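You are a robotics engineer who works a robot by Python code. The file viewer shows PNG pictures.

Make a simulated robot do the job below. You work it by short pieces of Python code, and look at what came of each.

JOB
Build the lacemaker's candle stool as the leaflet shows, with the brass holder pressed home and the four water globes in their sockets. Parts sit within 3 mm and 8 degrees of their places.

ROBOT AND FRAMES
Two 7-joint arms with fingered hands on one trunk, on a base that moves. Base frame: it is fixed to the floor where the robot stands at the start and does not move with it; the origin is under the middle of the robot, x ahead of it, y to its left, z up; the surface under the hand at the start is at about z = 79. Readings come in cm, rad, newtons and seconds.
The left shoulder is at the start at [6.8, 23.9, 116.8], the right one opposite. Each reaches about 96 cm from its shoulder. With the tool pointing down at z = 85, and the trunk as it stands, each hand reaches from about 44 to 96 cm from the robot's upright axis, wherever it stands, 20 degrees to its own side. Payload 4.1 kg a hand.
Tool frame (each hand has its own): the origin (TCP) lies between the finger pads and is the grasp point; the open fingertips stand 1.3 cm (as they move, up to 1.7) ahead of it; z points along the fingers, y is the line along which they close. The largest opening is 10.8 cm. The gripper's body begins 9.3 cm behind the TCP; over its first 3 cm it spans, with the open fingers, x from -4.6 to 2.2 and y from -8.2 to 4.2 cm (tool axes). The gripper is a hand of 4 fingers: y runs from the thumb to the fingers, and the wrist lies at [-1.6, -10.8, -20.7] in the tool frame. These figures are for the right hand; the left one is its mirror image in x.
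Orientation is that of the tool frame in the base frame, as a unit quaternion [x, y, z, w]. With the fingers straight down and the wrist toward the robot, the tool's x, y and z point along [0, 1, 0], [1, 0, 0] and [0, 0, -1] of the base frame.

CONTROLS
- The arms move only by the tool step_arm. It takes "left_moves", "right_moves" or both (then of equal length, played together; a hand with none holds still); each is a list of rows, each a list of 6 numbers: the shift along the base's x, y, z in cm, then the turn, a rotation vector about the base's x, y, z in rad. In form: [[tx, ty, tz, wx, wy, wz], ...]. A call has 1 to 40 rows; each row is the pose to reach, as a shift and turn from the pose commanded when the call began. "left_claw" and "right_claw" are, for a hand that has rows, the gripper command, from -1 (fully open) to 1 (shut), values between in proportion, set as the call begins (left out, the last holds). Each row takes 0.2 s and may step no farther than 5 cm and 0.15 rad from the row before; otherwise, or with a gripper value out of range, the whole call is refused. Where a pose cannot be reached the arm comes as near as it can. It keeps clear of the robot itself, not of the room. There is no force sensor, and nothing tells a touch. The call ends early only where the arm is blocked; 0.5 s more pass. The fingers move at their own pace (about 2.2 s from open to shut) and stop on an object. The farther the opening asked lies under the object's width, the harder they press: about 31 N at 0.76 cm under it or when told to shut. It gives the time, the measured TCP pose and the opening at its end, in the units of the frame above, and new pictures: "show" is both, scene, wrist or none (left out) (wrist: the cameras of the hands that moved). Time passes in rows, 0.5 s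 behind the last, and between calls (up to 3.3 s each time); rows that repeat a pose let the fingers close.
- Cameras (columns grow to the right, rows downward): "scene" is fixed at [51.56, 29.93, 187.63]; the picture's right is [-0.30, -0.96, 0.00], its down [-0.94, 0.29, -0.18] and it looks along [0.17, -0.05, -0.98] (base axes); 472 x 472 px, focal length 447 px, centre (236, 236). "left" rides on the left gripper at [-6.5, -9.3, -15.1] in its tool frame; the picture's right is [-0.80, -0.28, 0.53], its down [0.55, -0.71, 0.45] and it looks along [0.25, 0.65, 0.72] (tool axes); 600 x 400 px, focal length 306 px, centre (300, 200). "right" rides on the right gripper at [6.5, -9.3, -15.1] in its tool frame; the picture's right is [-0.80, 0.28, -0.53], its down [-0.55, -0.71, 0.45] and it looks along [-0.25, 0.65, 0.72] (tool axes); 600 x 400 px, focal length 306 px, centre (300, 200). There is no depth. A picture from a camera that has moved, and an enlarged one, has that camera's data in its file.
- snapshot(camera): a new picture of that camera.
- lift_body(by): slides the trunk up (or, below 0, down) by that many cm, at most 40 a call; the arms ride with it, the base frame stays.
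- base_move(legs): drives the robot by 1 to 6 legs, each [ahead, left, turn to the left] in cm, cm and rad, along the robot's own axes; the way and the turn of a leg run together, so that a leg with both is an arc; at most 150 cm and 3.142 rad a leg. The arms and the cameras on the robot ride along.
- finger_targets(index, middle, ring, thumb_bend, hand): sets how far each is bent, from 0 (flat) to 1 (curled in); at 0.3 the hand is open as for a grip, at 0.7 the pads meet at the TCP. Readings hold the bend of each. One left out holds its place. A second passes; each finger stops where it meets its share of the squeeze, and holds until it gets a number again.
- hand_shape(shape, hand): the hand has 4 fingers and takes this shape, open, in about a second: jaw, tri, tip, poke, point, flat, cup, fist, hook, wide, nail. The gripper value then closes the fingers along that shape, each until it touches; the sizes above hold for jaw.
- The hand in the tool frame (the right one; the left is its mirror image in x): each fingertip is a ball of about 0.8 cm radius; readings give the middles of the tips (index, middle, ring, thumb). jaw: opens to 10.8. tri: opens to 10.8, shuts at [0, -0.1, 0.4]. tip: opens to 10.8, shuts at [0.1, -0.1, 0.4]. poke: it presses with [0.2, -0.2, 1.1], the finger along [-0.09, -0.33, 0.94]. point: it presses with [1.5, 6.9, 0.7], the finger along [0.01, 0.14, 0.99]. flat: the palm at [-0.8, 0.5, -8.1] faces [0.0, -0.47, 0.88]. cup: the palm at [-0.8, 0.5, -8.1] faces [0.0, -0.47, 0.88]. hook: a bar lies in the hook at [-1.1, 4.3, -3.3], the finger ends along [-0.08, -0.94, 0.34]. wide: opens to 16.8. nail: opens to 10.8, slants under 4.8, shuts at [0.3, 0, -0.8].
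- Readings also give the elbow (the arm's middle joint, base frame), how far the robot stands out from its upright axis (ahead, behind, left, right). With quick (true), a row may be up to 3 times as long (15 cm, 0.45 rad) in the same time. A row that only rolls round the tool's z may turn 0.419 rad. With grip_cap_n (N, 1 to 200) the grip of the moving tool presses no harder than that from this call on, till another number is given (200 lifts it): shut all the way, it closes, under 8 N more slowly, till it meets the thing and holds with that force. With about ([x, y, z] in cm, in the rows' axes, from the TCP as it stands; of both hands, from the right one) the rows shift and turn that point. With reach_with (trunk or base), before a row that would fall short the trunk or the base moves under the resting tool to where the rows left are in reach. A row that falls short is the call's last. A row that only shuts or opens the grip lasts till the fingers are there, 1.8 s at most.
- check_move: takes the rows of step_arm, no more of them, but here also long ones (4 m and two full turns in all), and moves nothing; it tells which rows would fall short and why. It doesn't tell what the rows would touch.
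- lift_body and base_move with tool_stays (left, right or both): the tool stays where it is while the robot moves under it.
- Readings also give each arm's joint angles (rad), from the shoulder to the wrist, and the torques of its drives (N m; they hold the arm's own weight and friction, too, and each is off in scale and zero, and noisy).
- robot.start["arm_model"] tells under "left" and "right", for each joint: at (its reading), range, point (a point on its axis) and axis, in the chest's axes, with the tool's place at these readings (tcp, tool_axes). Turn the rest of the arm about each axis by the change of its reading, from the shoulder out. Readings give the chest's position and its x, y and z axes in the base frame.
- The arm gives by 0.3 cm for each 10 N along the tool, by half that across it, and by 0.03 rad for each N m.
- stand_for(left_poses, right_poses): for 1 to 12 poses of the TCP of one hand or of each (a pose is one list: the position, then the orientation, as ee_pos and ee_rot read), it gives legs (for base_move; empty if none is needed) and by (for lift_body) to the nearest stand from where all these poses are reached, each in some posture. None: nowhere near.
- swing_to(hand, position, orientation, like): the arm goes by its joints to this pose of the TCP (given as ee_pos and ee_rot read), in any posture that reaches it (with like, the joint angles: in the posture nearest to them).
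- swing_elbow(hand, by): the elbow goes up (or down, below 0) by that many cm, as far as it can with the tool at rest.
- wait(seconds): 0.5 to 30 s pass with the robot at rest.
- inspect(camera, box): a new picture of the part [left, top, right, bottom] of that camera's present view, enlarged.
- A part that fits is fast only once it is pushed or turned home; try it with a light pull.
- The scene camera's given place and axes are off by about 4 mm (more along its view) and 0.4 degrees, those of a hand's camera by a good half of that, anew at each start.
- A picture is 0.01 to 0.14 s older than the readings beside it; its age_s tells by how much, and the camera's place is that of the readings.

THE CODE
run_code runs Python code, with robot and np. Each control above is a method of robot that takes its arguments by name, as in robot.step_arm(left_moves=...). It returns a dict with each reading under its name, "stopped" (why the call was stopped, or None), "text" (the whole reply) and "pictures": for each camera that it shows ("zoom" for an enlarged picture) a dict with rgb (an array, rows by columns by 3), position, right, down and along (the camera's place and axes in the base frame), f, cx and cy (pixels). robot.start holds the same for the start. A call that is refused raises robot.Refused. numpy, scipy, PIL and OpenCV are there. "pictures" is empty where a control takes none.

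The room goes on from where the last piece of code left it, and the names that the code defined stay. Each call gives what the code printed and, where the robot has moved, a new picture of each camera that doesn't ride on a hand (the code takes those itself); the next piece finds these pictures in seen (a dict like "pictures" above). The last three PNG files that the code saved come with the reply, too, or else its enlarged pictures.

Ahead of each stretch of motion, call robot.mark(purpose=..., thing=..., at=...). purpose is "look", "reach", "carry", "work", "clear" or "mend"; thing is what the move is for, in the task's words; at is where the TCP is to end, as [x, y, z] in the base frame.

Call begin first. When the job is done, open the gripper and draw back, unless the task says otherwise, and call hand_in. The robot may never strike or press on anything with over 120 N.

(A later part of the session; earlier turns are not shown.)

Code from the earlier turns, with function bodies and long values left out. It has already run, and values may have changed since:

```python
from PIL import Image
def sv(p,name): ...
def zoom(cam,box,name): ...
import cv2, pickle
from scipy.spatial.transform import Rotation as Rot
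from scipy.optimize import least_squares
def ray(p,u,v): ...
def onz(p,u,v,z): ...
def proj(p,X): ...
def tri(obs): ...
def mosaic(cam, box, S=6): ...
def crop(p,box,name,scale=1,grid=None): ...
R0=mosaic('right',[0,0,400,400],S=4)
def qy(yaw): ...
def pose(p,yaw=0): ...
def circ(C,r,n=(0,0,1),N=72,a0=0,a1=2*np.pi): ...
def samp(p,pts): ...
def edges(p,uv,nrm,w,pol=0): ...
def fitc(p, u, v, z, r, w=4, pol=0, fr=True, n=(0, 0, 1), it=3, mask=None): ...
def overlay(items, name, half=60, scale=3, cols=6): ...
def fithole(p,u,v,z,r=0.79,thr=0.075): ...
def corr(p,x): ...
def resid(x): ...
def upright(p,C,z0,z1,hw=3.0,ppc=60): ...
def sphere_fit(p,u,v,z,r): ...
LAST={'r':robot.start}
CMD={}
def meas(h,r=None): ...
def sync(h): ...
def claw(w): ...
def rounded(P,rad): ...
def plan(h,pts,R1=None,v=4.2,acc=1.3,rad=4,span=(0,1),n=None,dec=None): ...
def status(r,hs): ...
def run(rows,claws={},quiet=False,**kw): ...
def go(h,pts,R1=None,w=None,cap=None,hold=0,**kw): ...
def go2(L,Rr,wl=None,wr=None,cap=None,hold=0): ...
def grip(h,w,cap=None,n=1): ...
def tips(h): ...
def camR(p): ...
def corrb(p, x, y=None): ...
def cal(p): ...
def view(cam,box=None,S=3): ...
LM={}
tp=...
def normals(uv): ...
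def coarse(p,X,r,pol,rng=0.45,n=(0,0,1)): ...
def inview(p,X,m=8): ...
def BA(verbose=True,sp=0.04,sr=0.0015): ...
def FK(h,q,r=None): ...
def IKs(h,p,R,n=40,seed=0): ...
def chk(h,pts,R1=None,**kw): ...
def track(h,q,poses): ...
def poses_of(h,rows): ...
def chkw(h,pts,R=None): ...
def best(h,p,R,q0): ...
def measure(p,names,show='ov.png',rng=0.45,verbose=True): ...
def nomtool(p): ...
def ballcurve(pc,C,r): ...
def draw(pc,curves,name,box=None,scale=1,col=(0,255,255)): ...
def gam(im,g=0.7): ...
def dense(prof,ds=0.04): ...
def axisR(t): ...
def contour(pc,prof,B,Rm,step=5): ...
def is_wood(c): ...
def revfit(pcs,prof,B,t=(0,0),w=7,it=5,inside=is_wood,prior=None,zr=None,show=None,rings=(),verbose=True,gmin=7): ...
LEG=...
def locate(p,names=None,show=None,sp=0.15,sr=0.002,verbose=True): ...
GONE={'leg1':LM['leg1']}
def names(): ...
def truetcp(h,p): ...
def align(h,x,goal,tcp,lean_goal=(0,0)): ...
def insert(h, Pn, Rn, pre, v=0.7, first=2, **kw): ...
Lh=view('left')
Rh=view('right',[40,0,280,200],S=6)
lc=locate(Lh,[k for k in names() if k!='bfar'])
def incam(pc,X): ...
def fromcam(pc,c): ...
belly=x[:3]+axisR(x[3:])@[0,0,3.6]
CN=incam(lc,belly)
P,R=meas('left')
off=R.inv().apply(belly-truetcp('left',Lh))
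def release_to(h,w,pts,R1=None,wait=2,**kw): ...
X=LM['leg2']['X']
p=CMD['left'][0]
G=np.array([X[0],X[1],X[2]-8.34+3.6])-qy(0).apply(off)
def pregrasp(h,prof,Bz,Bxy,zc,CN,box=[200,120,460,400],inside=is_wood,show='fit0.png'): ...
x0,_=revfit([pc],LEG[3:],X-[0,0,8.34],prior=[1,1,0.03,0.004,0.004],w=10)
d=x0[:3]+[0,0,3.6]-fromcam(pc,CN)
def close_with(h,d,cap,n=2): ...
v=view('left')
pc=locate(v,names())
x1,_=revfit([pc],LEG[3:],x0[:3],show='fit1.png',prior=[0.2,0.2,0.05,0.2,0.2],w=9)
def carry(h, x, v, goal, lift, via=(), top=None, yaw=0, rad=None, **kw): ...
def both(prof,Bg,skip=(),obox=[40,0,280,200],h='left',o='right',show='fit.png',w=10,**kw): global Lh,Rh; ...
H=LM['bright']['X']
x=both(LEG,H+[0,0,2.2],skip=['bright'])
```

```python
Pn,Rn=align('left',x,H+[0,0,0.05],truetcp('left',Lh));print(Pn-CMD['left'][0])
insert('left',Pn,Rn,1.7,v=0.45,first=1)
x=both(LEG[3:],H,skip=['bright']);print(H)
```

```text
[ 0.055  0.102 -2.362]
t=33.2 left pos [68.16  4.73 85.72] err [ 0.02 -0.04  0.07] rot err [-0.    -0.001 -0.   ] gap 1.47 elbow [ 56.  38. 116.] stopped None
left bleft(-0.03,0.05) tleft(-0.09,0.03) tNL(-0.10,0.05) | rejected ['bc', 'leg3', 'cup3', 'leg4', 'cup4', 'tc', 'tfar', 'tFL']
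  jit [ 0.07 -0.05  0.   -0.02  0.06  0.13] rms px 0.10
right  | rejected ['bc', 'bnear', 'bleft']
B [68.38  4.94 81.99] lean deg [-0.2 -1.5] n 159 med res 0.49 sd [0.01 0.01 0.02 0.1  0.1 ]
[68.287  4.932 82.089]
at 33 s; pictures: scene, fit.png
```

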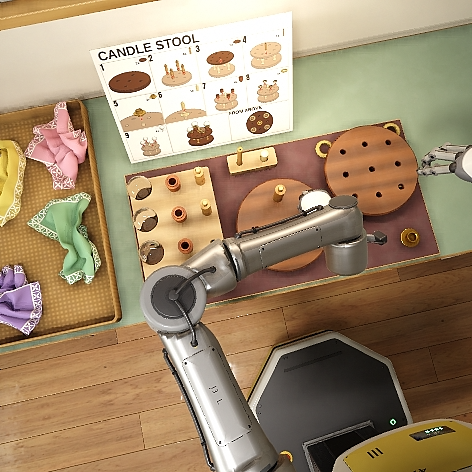

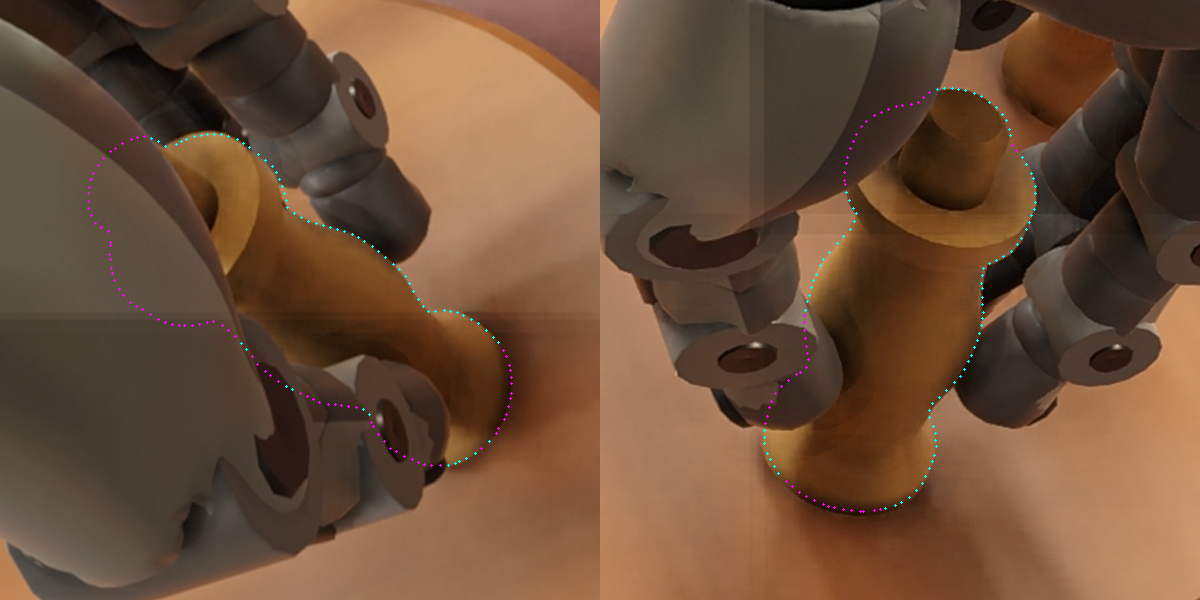

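```python
CN2=CN+camR(lc).T@np.array([0.13,0.03,0]) if False else CN+camR(cal(v)).T@np.array([0.13,0.03,0])
def next_leg(nm,label):
    global X,G
    X=LM[nm]['X'];p=CMD['left'][0]
    G=np.array([X[0],X[1],X[2]-8.34+3.6])+[0.03,-0.13,0.2]
    robot.mark(purpose='reach',thing=label,at=list(map(float,G)))
    release_to('left',4.8,[[p[0],p[1],95.5],[G[0],G[1],95.5],G],qy(0),rad=3.2,span=(0.25,0.7),dec=0.8)
    GONE[nm]=1
    v=view('left');pc=locate(v,names())
    x0,_=revfit([pc],LEG[3:],X-[0,0,8.34],prior=[1,1,0.03,0.004,0.004],w=10,show='fit0.png');print(X)
    d=x0[:3]+[0,0,3.6]-fromcam(pc,CN2);print('grasp error',d);return x0,d
GONE['bright']=1
x0,d=next_leg('leg3','third leg')
Rh=view('right',[40,0,280,200],S=6);rc=locate(Rh,names())
Sv=view('scene',[230,165,340,280],S=6);sc=cal(Sv);measure(Sv,['bc','bnear','bleft'],None)
for k in('bfar','bright'): revfit([rc,sc],LEG[3:],LM[k]['X'],show='fit_%s.png'%k,w=6);print(LM[k]['X'])
```

```text
t=38.3 left pos [77.47 28.   85.93] err [ 0.08 -0.16 -0.11] rot err [-0.004 -0.001 -0.003] gap 4.79 elbow [ 48.  55. 118.] stopped None
left leg4(0.23,-0.07) | rejected ['cup3', 'cup4']
  jit [-0.09  0.12 -0.09 -0.    0.    0.01] rms px 0.01
B [77.3  28.42 82.2 ] lean deg [-0.4 -0.3] n 104 med res 0.25 sd [0.01 0.01 0.02 0.12 0.09]
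[77.356 28.291 90.576]
grasp error [-0.078 -0.057 -0.126]
right bc(-0.05,-0.17) bnear(-0.03,-0.18) bleft(-0.06,-0.20) | rejected []
  jit [-0.02  0.07  0.11  0.04  0.   -0.03] rms px 0.03
scene bc(0.00,-0.01) bnear(0.01,-0.01) | rejected ['bleft']
B [75.49 10.93 82.06] lean deg [-0.2 -0.1] n 168 med res 0.26 sd [0.01 0.01 0.01 0.1  0.1 ]
[75.464 10.898 82.097]
B [68.31  4.93 82.05] lean deg [-0.2 -0.1] n 179 med res 0.27 sd [0.01 0.01 0.01 0.07 0.09]
[68.287  4.932 82.089]
at 38 s; pictures: scene, fit0.png, fit_bfar.png, fit_bright.png
```

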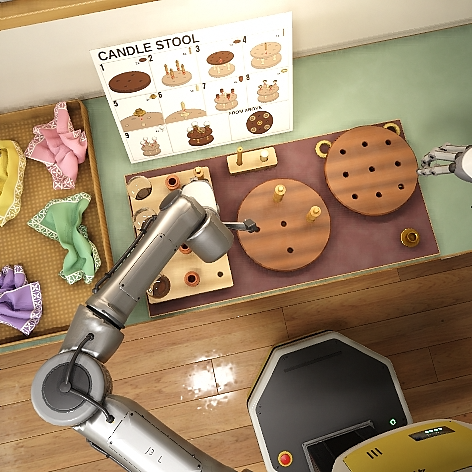

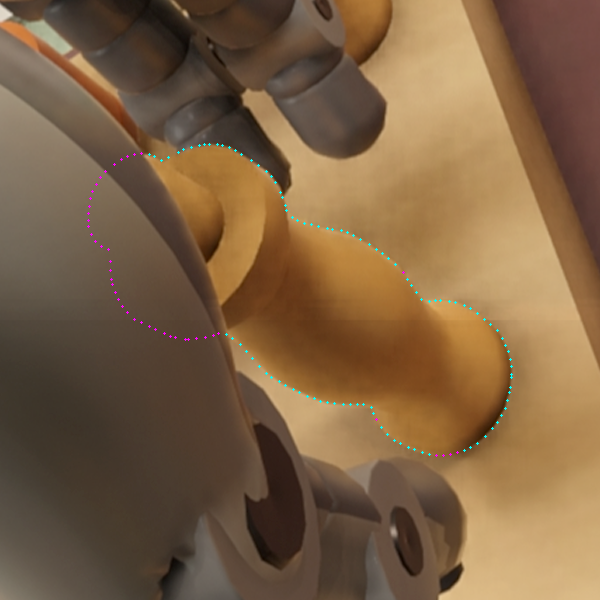

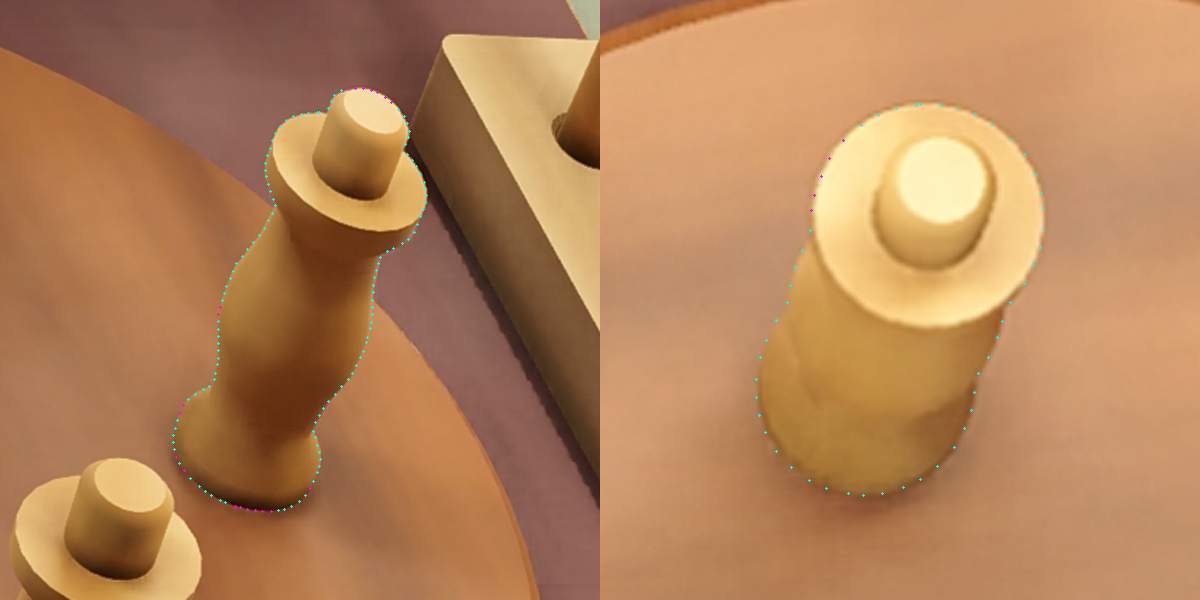

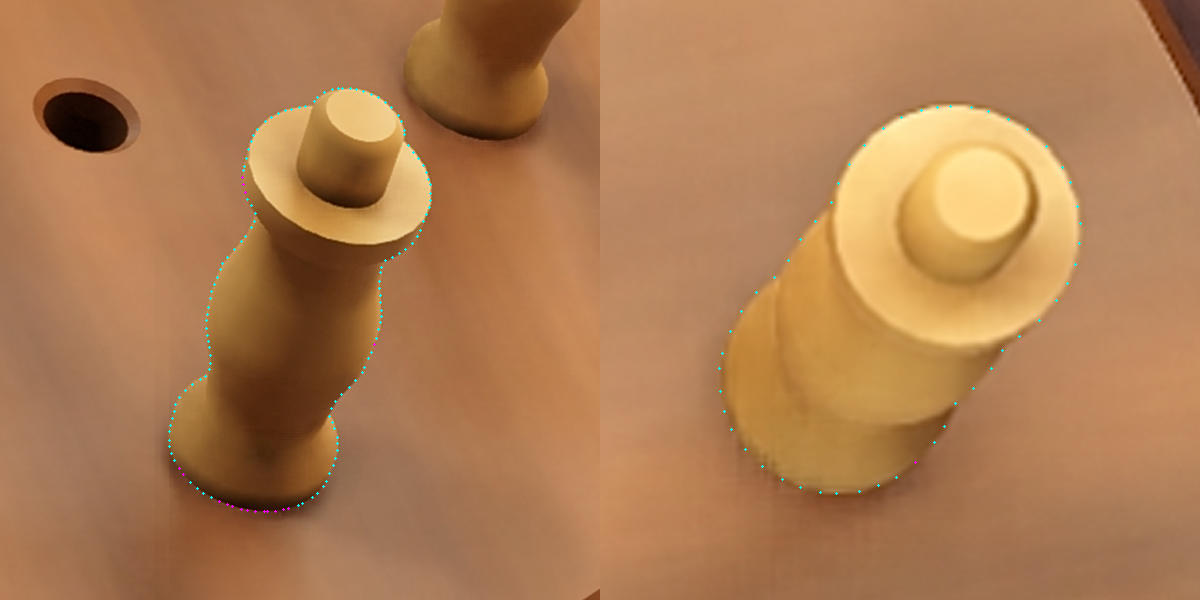

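```python
def take_leg(x0,d):
    close_with('left',[d[0],d[1],d[2]+0.15],10)
    v=view('left');pc=cal(v)
    x1,_=revfit([pc],LEG[3:],x0[:3],show='fit1.png',prior=[0.3,0.3,0.08,0.2,0.2],w=10)
    return x1,v
x1,v=take_leg(x0,d)
assert 1.0<LAST['r']['left_finger_gap']<2.0 and np.abs(x1[3:]).max()<0.1
H=LM['bnear']['X']
robot.mark(purpose='carry',thing='third leg to the near hole of the base',at=[float(H[0]),float(H[1]),85.8])
carry('left',x1,v,H+[0,0,2.2],4.2)
x=both(LEG,H+[0,0,2.2],skip=['bnear'],obox=[20,0,260,200]);print(H)
```

```text
t=41.6 left pos [77.44 28.   85.93] err [ 0.13 -0.1  -0.13] rot err [-0.004 -0.001 -0.003] gap 1.49 elbow [ 48.  55. 118.] stopped None
[[-1.05, 1.12, 0.37], [0.94, 1.25, 0.33], [2.67, -0.39, -7.15], [0.01, -1.86, 0.29]]
B [77.36 28.33 82.24] lean deg [-1.  -0.2] n 79 med res 0.24 sd [0.02 0.02 0.05 0.21 0.14]
t=44.5 left pos [62.32 11.85 87.98] err [-0.01 -0.05 -0.13] rot err [-0.001 -0.002  0.   ] gap 1.44 elbow [ 54.  46. 117.] stopped None
[[-0.92, 1.16, 0.44], [1.07, 1.31, 0.45], [2.67, -0.39, -7.15], [0.01, -1.86, 0.29]]
left tNL(0.05,0.02) | rejected ['bc', 'bleft', 'cup2', 'cup3', 'leg4', 'cup4', 'tleft', 'tFL']
  jit [-0.03 -0.02 -0.01  0.    0.   -0.01] rms px 0.00
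right bc(-0.11,-0.05) | rejected ['bleft']
  jit [ 0.07  0.01  0.04  0.01 -0.02 -0.02] rms px 0.01
B [62.06 12.04 84.35] lean deg [ 2.6 -0.3] n 250 med res 0.45 sd [0.   0.01 0.01 0.04 0.06]
[62.315 12.112 82.088]
at 44 s; pictures: scene, fit1.png, fit.png
```

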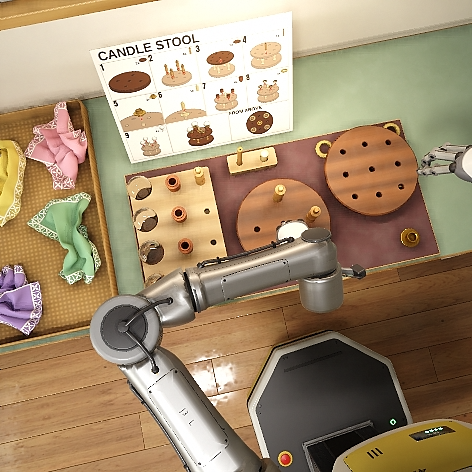

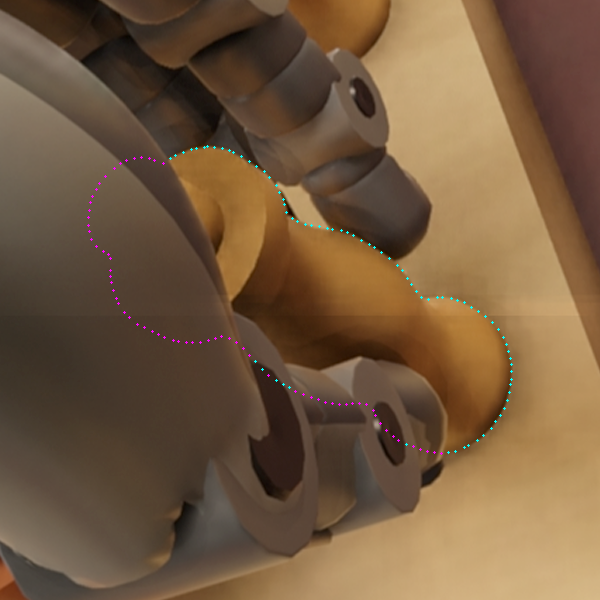

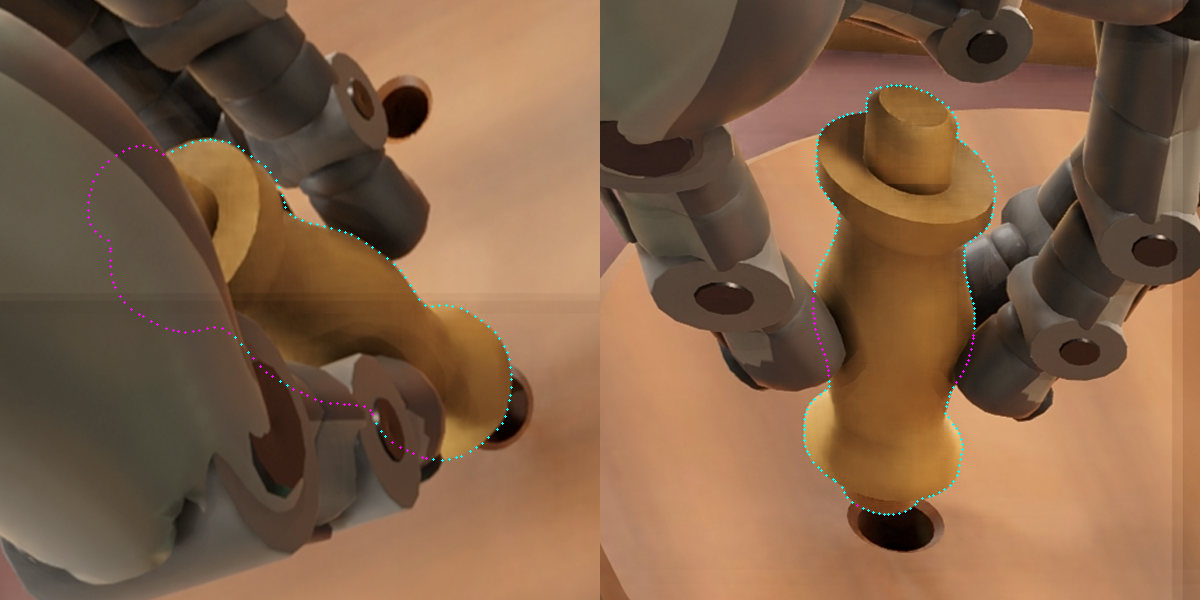

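```python
def silmask(pc,prof,x,grow=4):
    D=dense(prof,0.1);m=np.zeros(pc['rgb'].shape[:2],np.uint8);Rm=axisR(x[3:])
    for r_,z_ in D: cv2.fillConvexPoly(m,np.round(proj(pc,circ([0,0,z_],r_,N=40)@Rm.T+x[:3])).astype(np.int32),255)
    return cv2.dilate(m,np.ones((2*grow+1,2*grow+1),np.uint8))
def tie(pc,H,r,m,thr=0.075,pol=None):
    # shift the picture so that the circle (H,r) lies on its visible rim
    q=dict(pc);sh=np.zeros(2)
    uv0=proj(pc,circ(H,r,N=90));nr=normals(uv0);Hh,W=m.shape
    if not((uv0>3).all() and (uv0[:,0]<W-3).all() and (uv0[:,1]<Hh-3).all()): return q,None
    rad=np.linalg.norm(uv0-uv0.mean(0),axis=1).mean()
    for i in range(3):
        uv=uv0+sh;vis=m[uv[:,1].astype(int),uv[:,0].astype(int)]==0
        if vis.sum()<25: return q,None
        w=max(0.3*rad*0.7**i,3);s=np.arange(w,-w,-0.25);I=np.log(samp(pc,uv[:,None]+s[None,:,None]*nr[:,None])+8)
        g=np.linalg.norm(I[:,8:]-I[:,:-8],axis=-1);s2=s[4:-4];e=np.zeros(len(uv));Wt=np.zeros(len(uv))
        for j in np.nonzero(vis)[0]:
            ks=[k for k in range(1,g.shape[1]-1) if g[j,k]>thr and g[j,k]>=g[j,k-1] and g[j,k]>=g[j,k+1]]
            if ks: e[j]=s2[ks[0] if pol is None else max(ks,key=lambda k:g[j,k])];Wt[j]=1
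        if Wt.sum()<20: return q,None
        res=least_squares(lambda d:np.r_[Wt*(nr@d-e),0.05*d],np.zeros(2),loss='cauchy',f_scale=0.6);sh=sh+res.x
    q['cx']=pc['cx']+sh[0];q['cy']=pc['cy']+sh[1]
    return q,(np.round(sh,1),int(Wt.sum()),round(float(np.median(np.abs(res.fun[:-2][Wt>0]))),2))
def refine(prof,x,H,r=0.775,views=None,show='fit.png',pol=None,**kw):
    pcs=[]
    for v in views or (Lh,Rh):
        pc=cal(v);samp(pc,np.zeros((1,2)));q,info=tie(pc,H,r,silmask(pc,prof,x),pol=pol);print('tie',v['cam'],info);pcs.append(q)
    x,data=revfit(pcs,prof,x[:3],x[3:],w=6,it=5,**kw)
    tiles=[]
    for pc,M,nr,e,Wt in data:
        P3=M@axisR(x[3:]).T+x[:3];Hc=circ(H,r,N=40);uv=proj(pc,np.vstack([P3,Hc]));c=(uv.min(0)+uv.max(0))/2;hf=(uv.max(0)-uv.min(0)).max()/2*1.25+10;sc=300/hf
        im=gam(cv2.warpAffine(pc['rgb'],np.array([[sc,0,300-c[0]*sc+0.5*sc-0.5],[0,sc,300-c[1]*sc+0.5*sc-0.5]]),(600,600),flags=cv2.INTER_CUBIC),0.8)
        for q,ww in zip((uv-c)*sc+299.5,np.r_[Wt,[2]*40]): cv2.circle(im,(int(round(q[0])),int(round(q[1]))),1,(0,255,0) if ww>1.5 else (0,255,255) if ww>0.5 else (255,0,255),-1)
        tiles.append(im)
    Image.fromarray(np.hstack(tiles)).save(show);print('offset from hole',np.round(x[:3]-H,2));return x
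x=refine(LEG,x,H)
```

```text
tie left (array([-1. ,  0.2]), 36, 0.07)
tie right (array([0.1, 0.2]), 59, 0.35)
B [62.05 12.02 84.38] lean deg [ 2.6 -0.3] n 251 med res 0.42 sd [0.   0.01 0.01 0.04 0.06]
offset from hole [-0.27 -0.09  2.29]
at 44 s; pictures: fit.png
```

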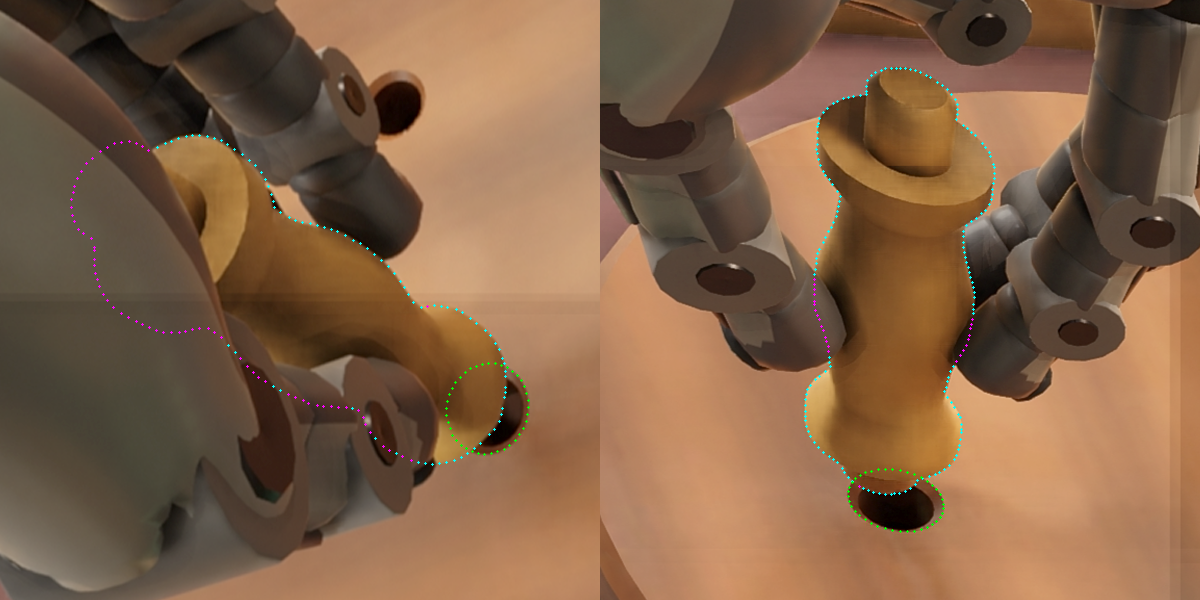

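```python
Pn,Rn=align('left',x,H+[0,0,0.03],truetcp('left',Lh));print(Pn-CMD['left'][0])
insert('left',Pn,Rn,1.75,v=0.45,first=2)
x=both(LEG[3:],H,skip=['bnear'],obox=[20,0,260,200]);print(H)
```

```text
[ 0.103  0.113 -2.256]
t=46.2 left pos [62.48 11.88 85.85] err [ 0.05 -0.14 -0.  ] rot err [0.    0.005 0.   ] gap 1.32 elbow [ 54.  46. 116.] stopped None
left  | rejected ['bc', 'bleft', 'cup2', 'cup3', 'leg4', 'cup4', 'tleft', 'tNL']
right bc(-0.11,-0.06) | rejected ['bleft']
  jit [ 0.07  0.01  0.04  0.02 -0.02 -0.02] rms px 0.01
B [62.4  12.28 81.94] lean deg [-0.8  1.1] n 219 med res 0.50 sd [0.01 0.01 0.01 0.05 0.08]
[62.315 12.112 82.088]
at 46 s; pictures: scene, fit.png
```

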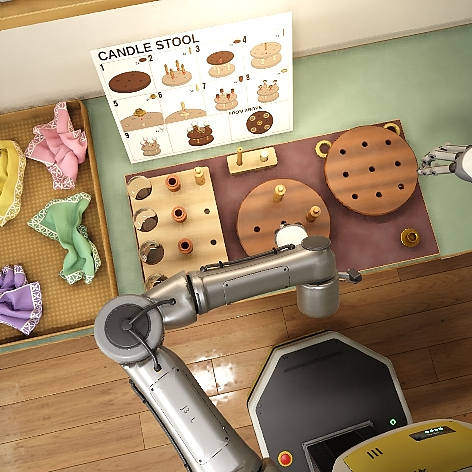

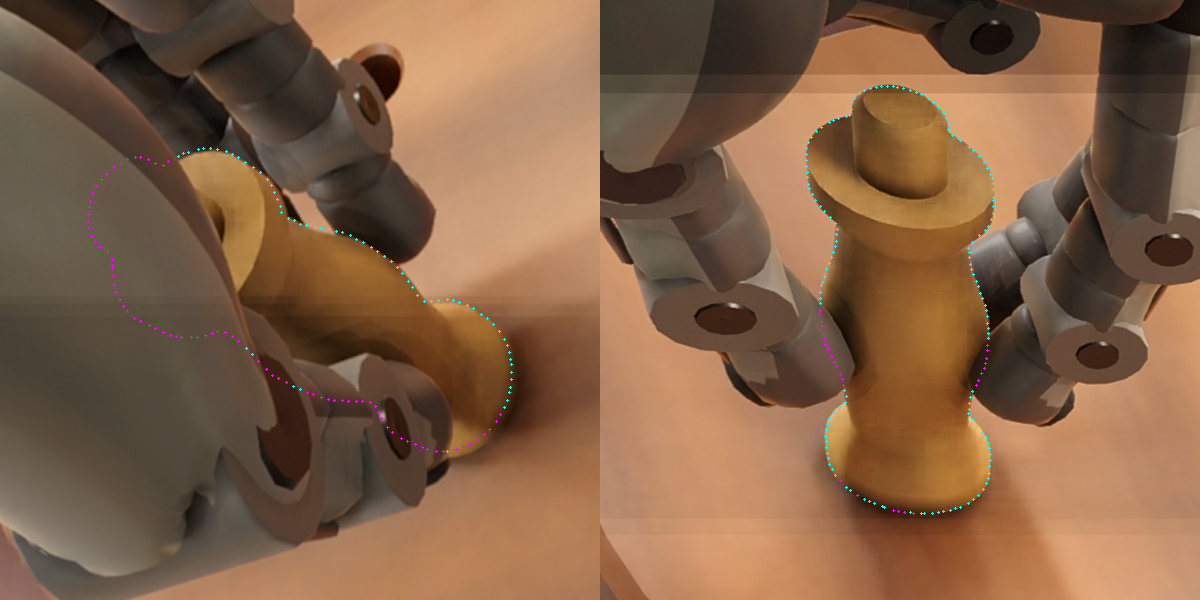

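```python
GONE['bnear']=1
x0,d=next_leg('leg4','fourth leg')
Rh=view('right',[20,0,260,200],S=6);rc=locate(Rh,names())
Sv=view('scene',[230,165,340,280],S=6);sc=cal(Sv);measure(Sv,['bc','bleft'],None)
for k in('bnear',): revfit([rc,sc],LEG[3:],LM[k]['X'],show='fit_%s.png'%k,w=6);print(LM[k]['X'])
```

```text
t=51.2 left pos [85.06 27.42 86.06] err [-0.08 -0.03  0.03] rot err [ 0.001 -0.004 -0.003] gap 4.93 elbow [ 51.  51. 116.] stopped None
left  | rejected ['cup4']
B [85.11 27.63 82.22] lean deg [-0.2 -0.2] n 104 med res 0.28 sd [0.01 0.01 0.02 0.12 0.09]
[85.111 27.579 90.574]
grasp error [ 0.019 -0.061 -0.245]
right bc(-0.11,-0.05) | rejected ['bleft']
  jit [ 0.07  0.01  0.04  0.01 -0.02 -0.02] rms px 0.01
scene bc(0.00,-0.01) bleft(0.01,-0.01) | rejected []
B [62.32 12.16 82.05] lean deg [-0.2 -0.3] n 204 med res 0.44 sd [0.01 0.01 0.01 0.05 0.08]
[62.315 12.112 82.088]
at 51 s; pictures: scene, fit0.png, fit_bnear.png
```

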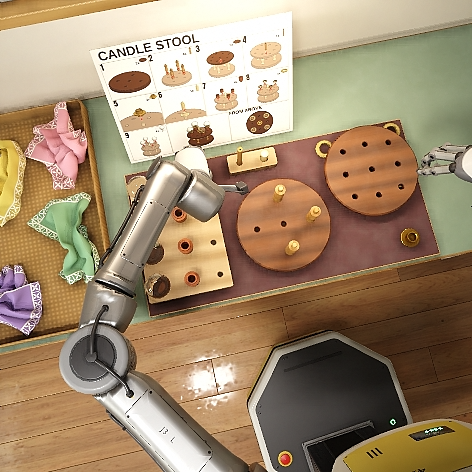

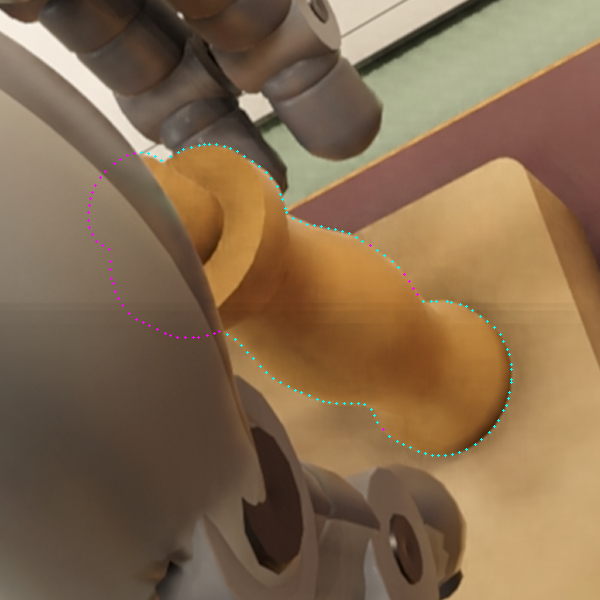

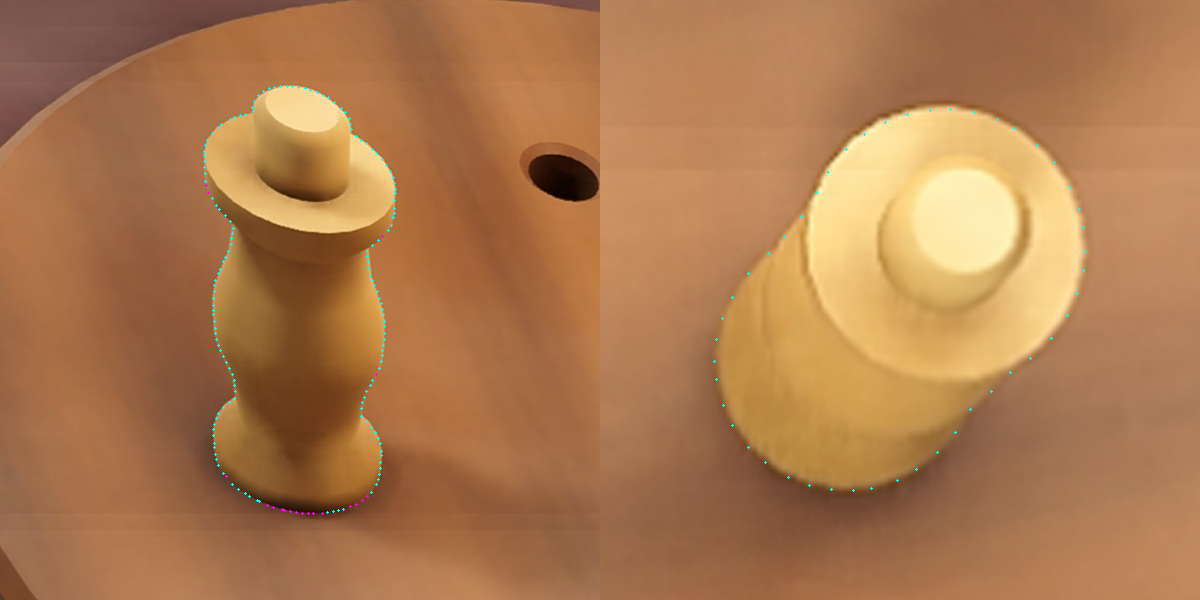

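```python
x1,v=take_leg(x0,d)
assert 1.0<LAST['r']['left_finger_gap']<2.0 and np.abs(x1[3:]).max()<0.1
H=LM['bleft']['X']
for k,nm in(('bfar','Pfar'),('bright','Pright'),('bnear','Pnear')): LM[nm]=dict(X=LM[k]['X']+[0,0,8.31],kind='leg')
robot.mark(purpose='carry',thing='fourth leg to the left hole of the base',at=[float(H[0]),float(H[1]),85.8])
carry('left',x1,v,H+[0,0,2.3],4.2,via=[[75,24,90.2]])
x=both(LEG,H+[0,0,2.3],skip=['bleft'],obox=[20,0,260,200]);print(H)
x=refine(LEG,x,H)
```

```text
t=54.5 left pos [85.13 27.4  86.02] err [-0.03  0.01  0.08] rot err [ 0.001 -0.004 -0.003] gap 1.32 elbow [ 51.  51. 116.] stopped None
[[-1.01, 0.95, 0.4], [0.92, 1.47, 0.37], [2.74, -0.52, -7.1], [0.08, -1.88, 0.27]]
B [84.95 27.74 82.26] lean deg [-1.1 -0.7] n 81 med res 0.24 sd [0.02 0.02 0.05 0.22 0.13]
t=57.1 left pos [69.8  17.71 88.04] err [ 0.03 -0.06 -0.03] rot err [ 0.005 -0.003 -0.   ] gap 1.32 elbow [ 51.  51. 118.] stopped None
[[-1.01, 0.95, 0.4], [0.92, 1.47, 0.37], [2.74, -0.52, -7.1], [0.08, -1.88, 0.27]]
left bc(0.04,0.01) cup2(0.03,0.01) Pfar(0.03,0.04) Pright(0.05,0.01) Pnear(0.05,0.03) | rejected ['cup3', 'cup4']
  jit [-0.04 -0.02 -0.01  0.07 -0.11  0.02] rms px 0.45
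right bc(-0.11,-0.05) Pfar(-0.13,-0.05) Pright(-0.11,-0.07) Pnear(-0.12,-0.04) | rejected []
  jit [ 0.1   0.1  -0.02 -0.03 -0.03 -0.04] rms px 0.36
B [69.7  17.92 84.37] lean deg [ 0.2 -0.4] n 226 med res 0.33 sd [0.01 0.01 0.01 0.06 0.06]
[69.491 18.076 82.088]
tie left (array([ 0.5, -0.8]), 51, 0.22)
tie right (array([0.8, 0.8]), 70, 0.25)
B [69.69 17.94 84.38] lean deg [ 0.2 -0.4] n 227 med res 0.43 sd [0.01 0.01 0.01 0.06 0.07]
offset from hole [ 0.2  -0.14  2.29]
at 57 s; pictures: scene, fit1.png, fit.png
```

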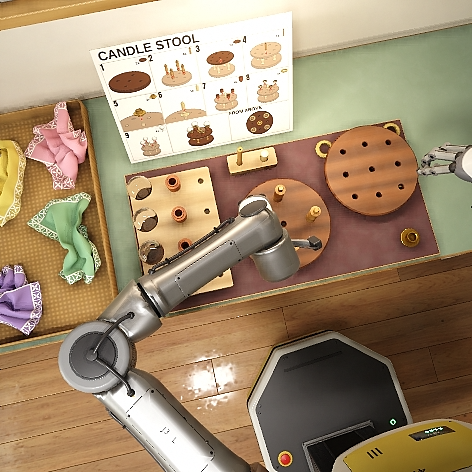

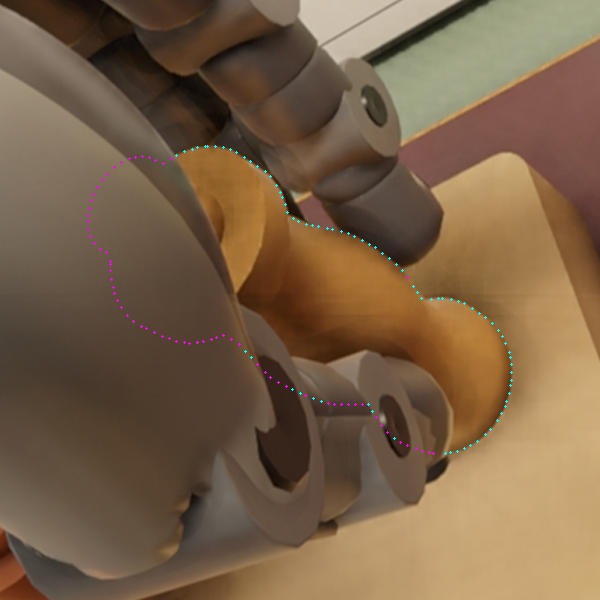

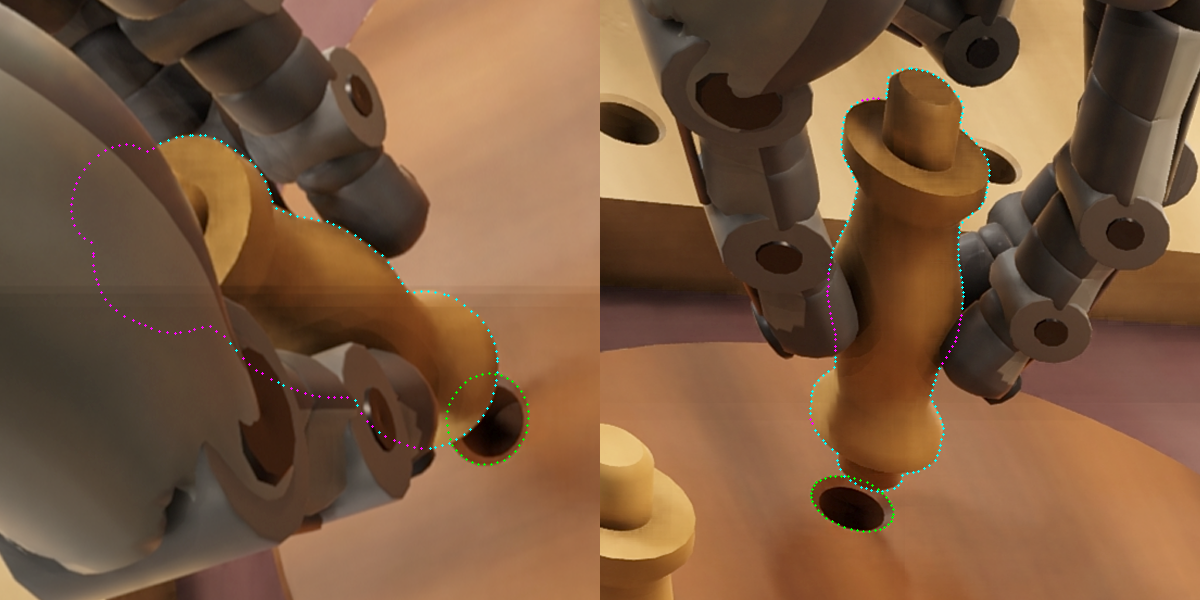

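```python
Pn,Rn=align('left',x,H+[0,0,0.03],truetcp('left',Lh));print(Pn-CMD['left'][0])
insert('left',Pn,Rn,1.75,v=0.45,first=2)
x=both(LEG[3:],H,skip=['bleft'],obox=[20,0,260,200]);print(H)
GONE['bleft']=1
TC=LM['tc']['X'];print(TC,LM['bc']['X'])
St=view('scene',[315,112,430,225],S=6);Rt=view('right',[160,150,340,340],S=6);locate(Rt,list(tp))
sv(St,'St.png');Image.fromarray(gam(Rt['rgb'])).save('Rt.png')
```

```text
[-0.212  0.167 -2.259]
t=58.7 left pos [69.45 17.91 85.8 ] err [-0.11 -0.03 -0.01] rot err [ 0.001 -0.002  0.   ] gap 1.32 elbow [ 51.  51. 116.] stopped None
left bc(0.08,0.04) cup2(0.09,0.05) Pfar(0.07,0.07) Pright(0.09,0.03) Pnear(0.09,0.07) | rejected ['cup3', 'cup4']
  jit [-0.08 -0.06 -0.02  0.07 -0.16  0.06] rms px 0.52
right bc(-0.12,-0.05) Pfar(-0.13,-0.04) Pright(-0.11,-0.06) Pnear(-0.12,-0.04) | rejected []
  jit [ 0.1   0.08 -0.02 -0.02 -0.02 -0.06] rms px 0.33
B [69.49 18.1  82.1 ] lean deg [-0.4  0.3] n 192 med res 0.46 sd [0.01 0.01 0.01 0.07 0.08]
[69.491 18.076 82.088]
[ 75.165 -13.171  83.296] [68.887 11.506 82.087]
right tc(-0.11,-0.01) tfar(-0.10,0.00) tright(-0.09,-0.00) tnear(-0.09,-0.01) tleft(-0.11,-0.01) tFL(-0.10,-0.01) tFR(-0.09,-0.01) tNR(-0.09,-0.01) tNL(-0.12,-0.02) | rejected []
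  jit [ 0.1  -0.01  0.02  0.07  0.03 -0.05] rms px 0.17
at 59 s; pictures: scene, fit.png, St.png, Rt.png
```

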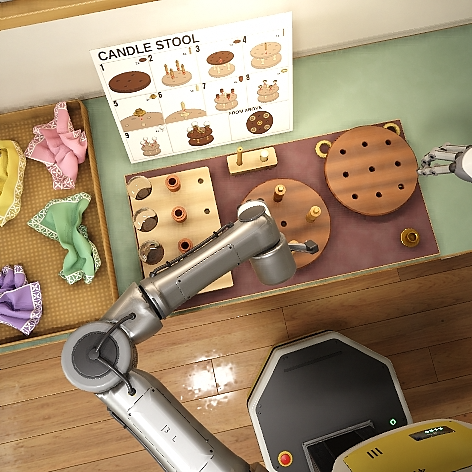

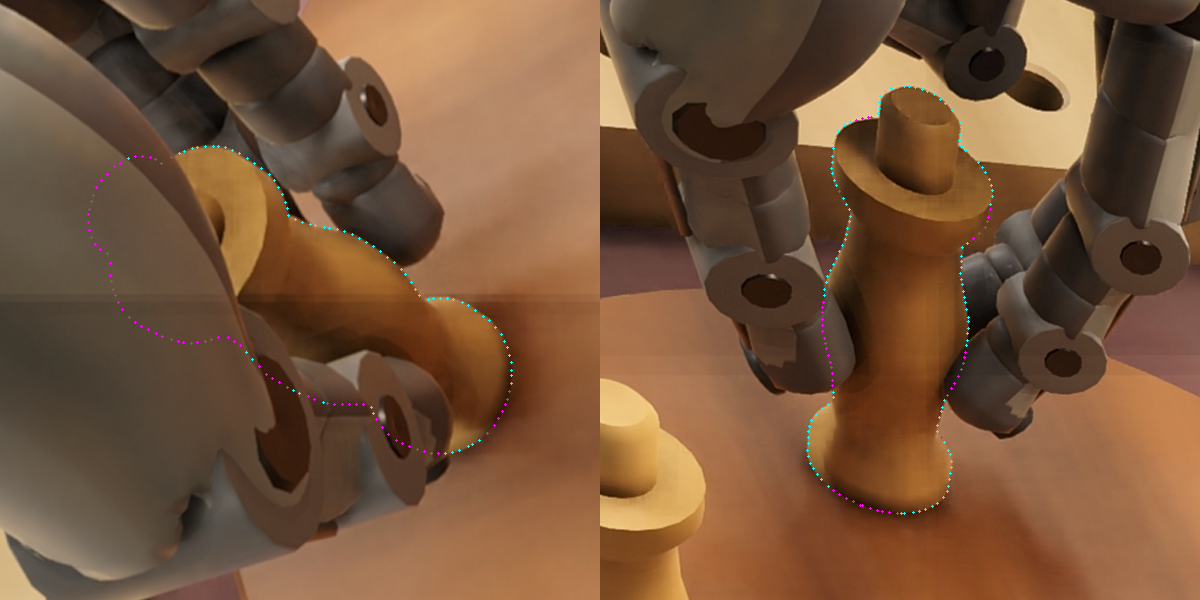

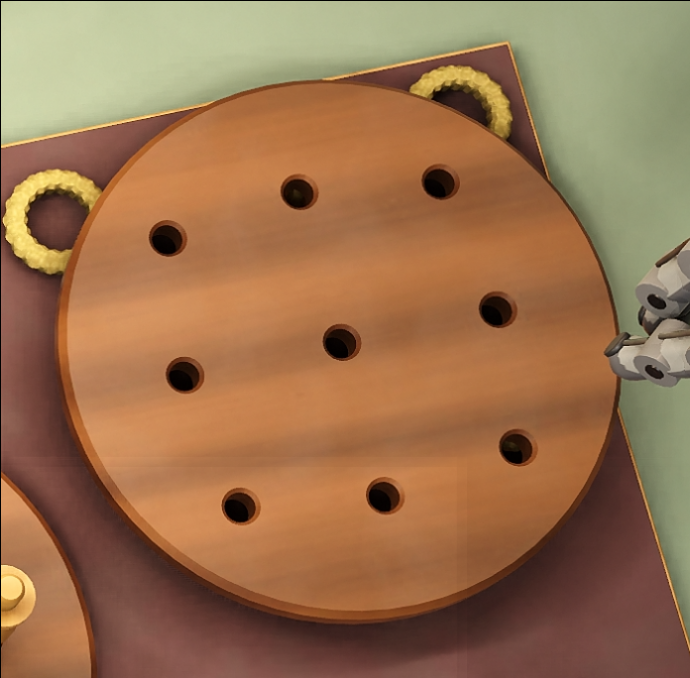

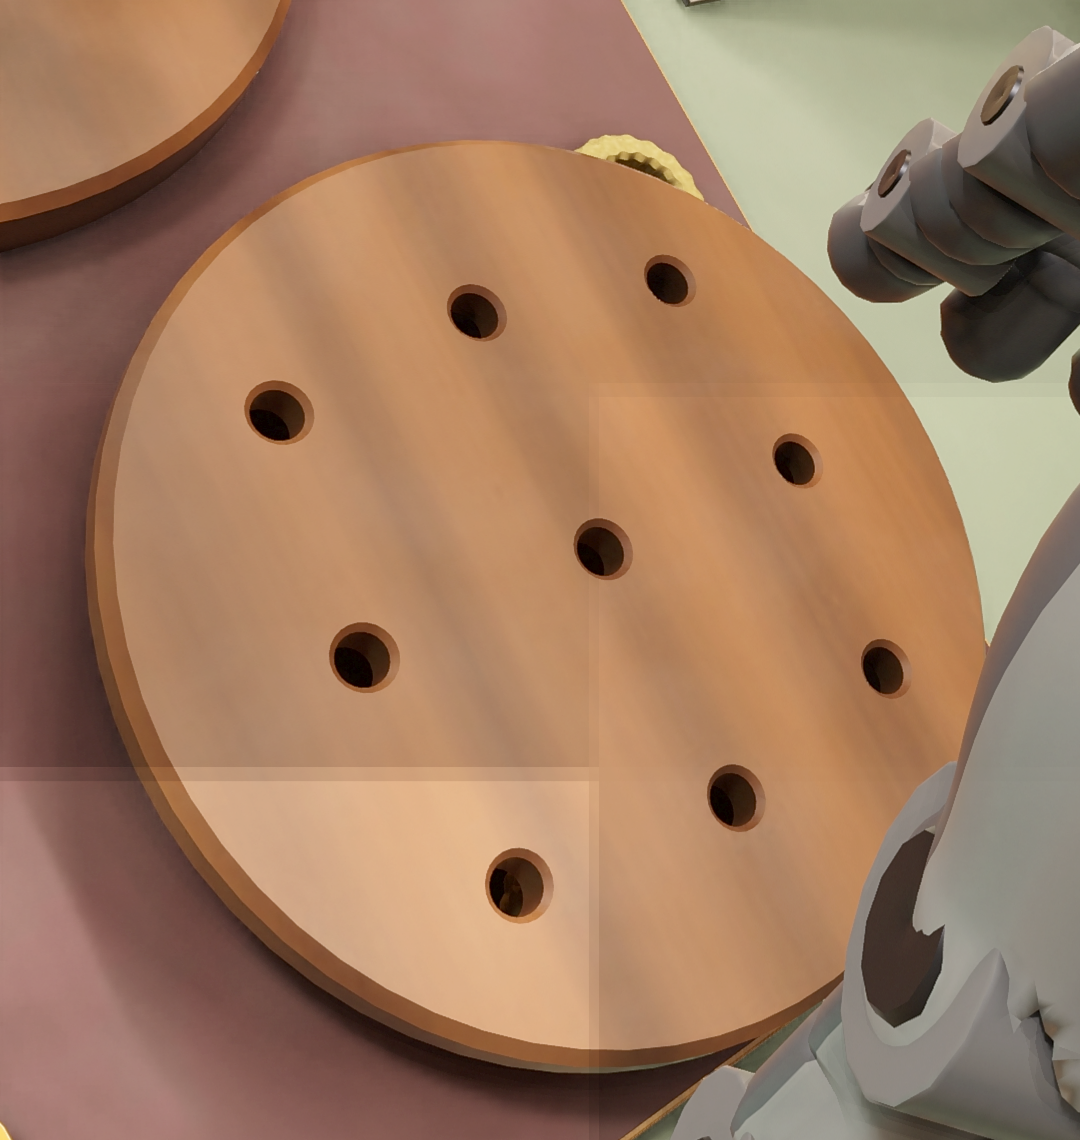

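```python
Ls=view('left',[400,0,600,200],S=6);Ls['jit']=Lh['jit'];Image.fromarray(gam(Ls['rgb'])).save('Ls.png')
for p in (St,Rt):
    pc=cal(p);u,v_=proj(pc,TC)
    for r_,z_ in((10.95,TC[2]),(11.25,TC[2]-0.3)):
        print(p['cam'],fitc(pc,u,v_,z_,r_,w=5,pol=0 ),u,v_)
def rimview(pc,C,ang,z0=79,z1=85,ppc=80):
    e=np.array([np.cos(ang),np.sin(ang),0]);return e
pc=cal(R0);im1=draw(pc,[circ(TC-[0,0,dz],r_,N=200) for r_,dz in((10.95,0),(11.25,0.3),(11.25,1.0),(11.25,1.5))],None,box=[1080,850,1300,1280],scale=2.5)
Image.fromarray(gam(im1,0.6)).save('rim.png')
```

```text
scene (np.float64(342.0986052142859), np.float64(342.2870992569079), np.float64(11.18446424964593), 0.11642922928660512) 342.1891589554963 342.0532988286244
scene (np.float64(342.0387828941775), np.float64(342.2709363004554), np.float64(11.217602898054688), 0.05220599166214675) 342.1891589554963 342.0532988286244
right (np.float64(606.8879916795032), np.float64(544.871212798855), np.float64(11.08410272437828), 0.1548350023009329) 603.7400899472665 548.8176816809173
right (np.float64(603.6388946370804), np.float64(548.9566635579198), np.float64(11.28425767956735), 0.14606451458665487) 603.7400899472665 548.8176816809173
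at 59 s; pictures: Ls.png, rim.png
```

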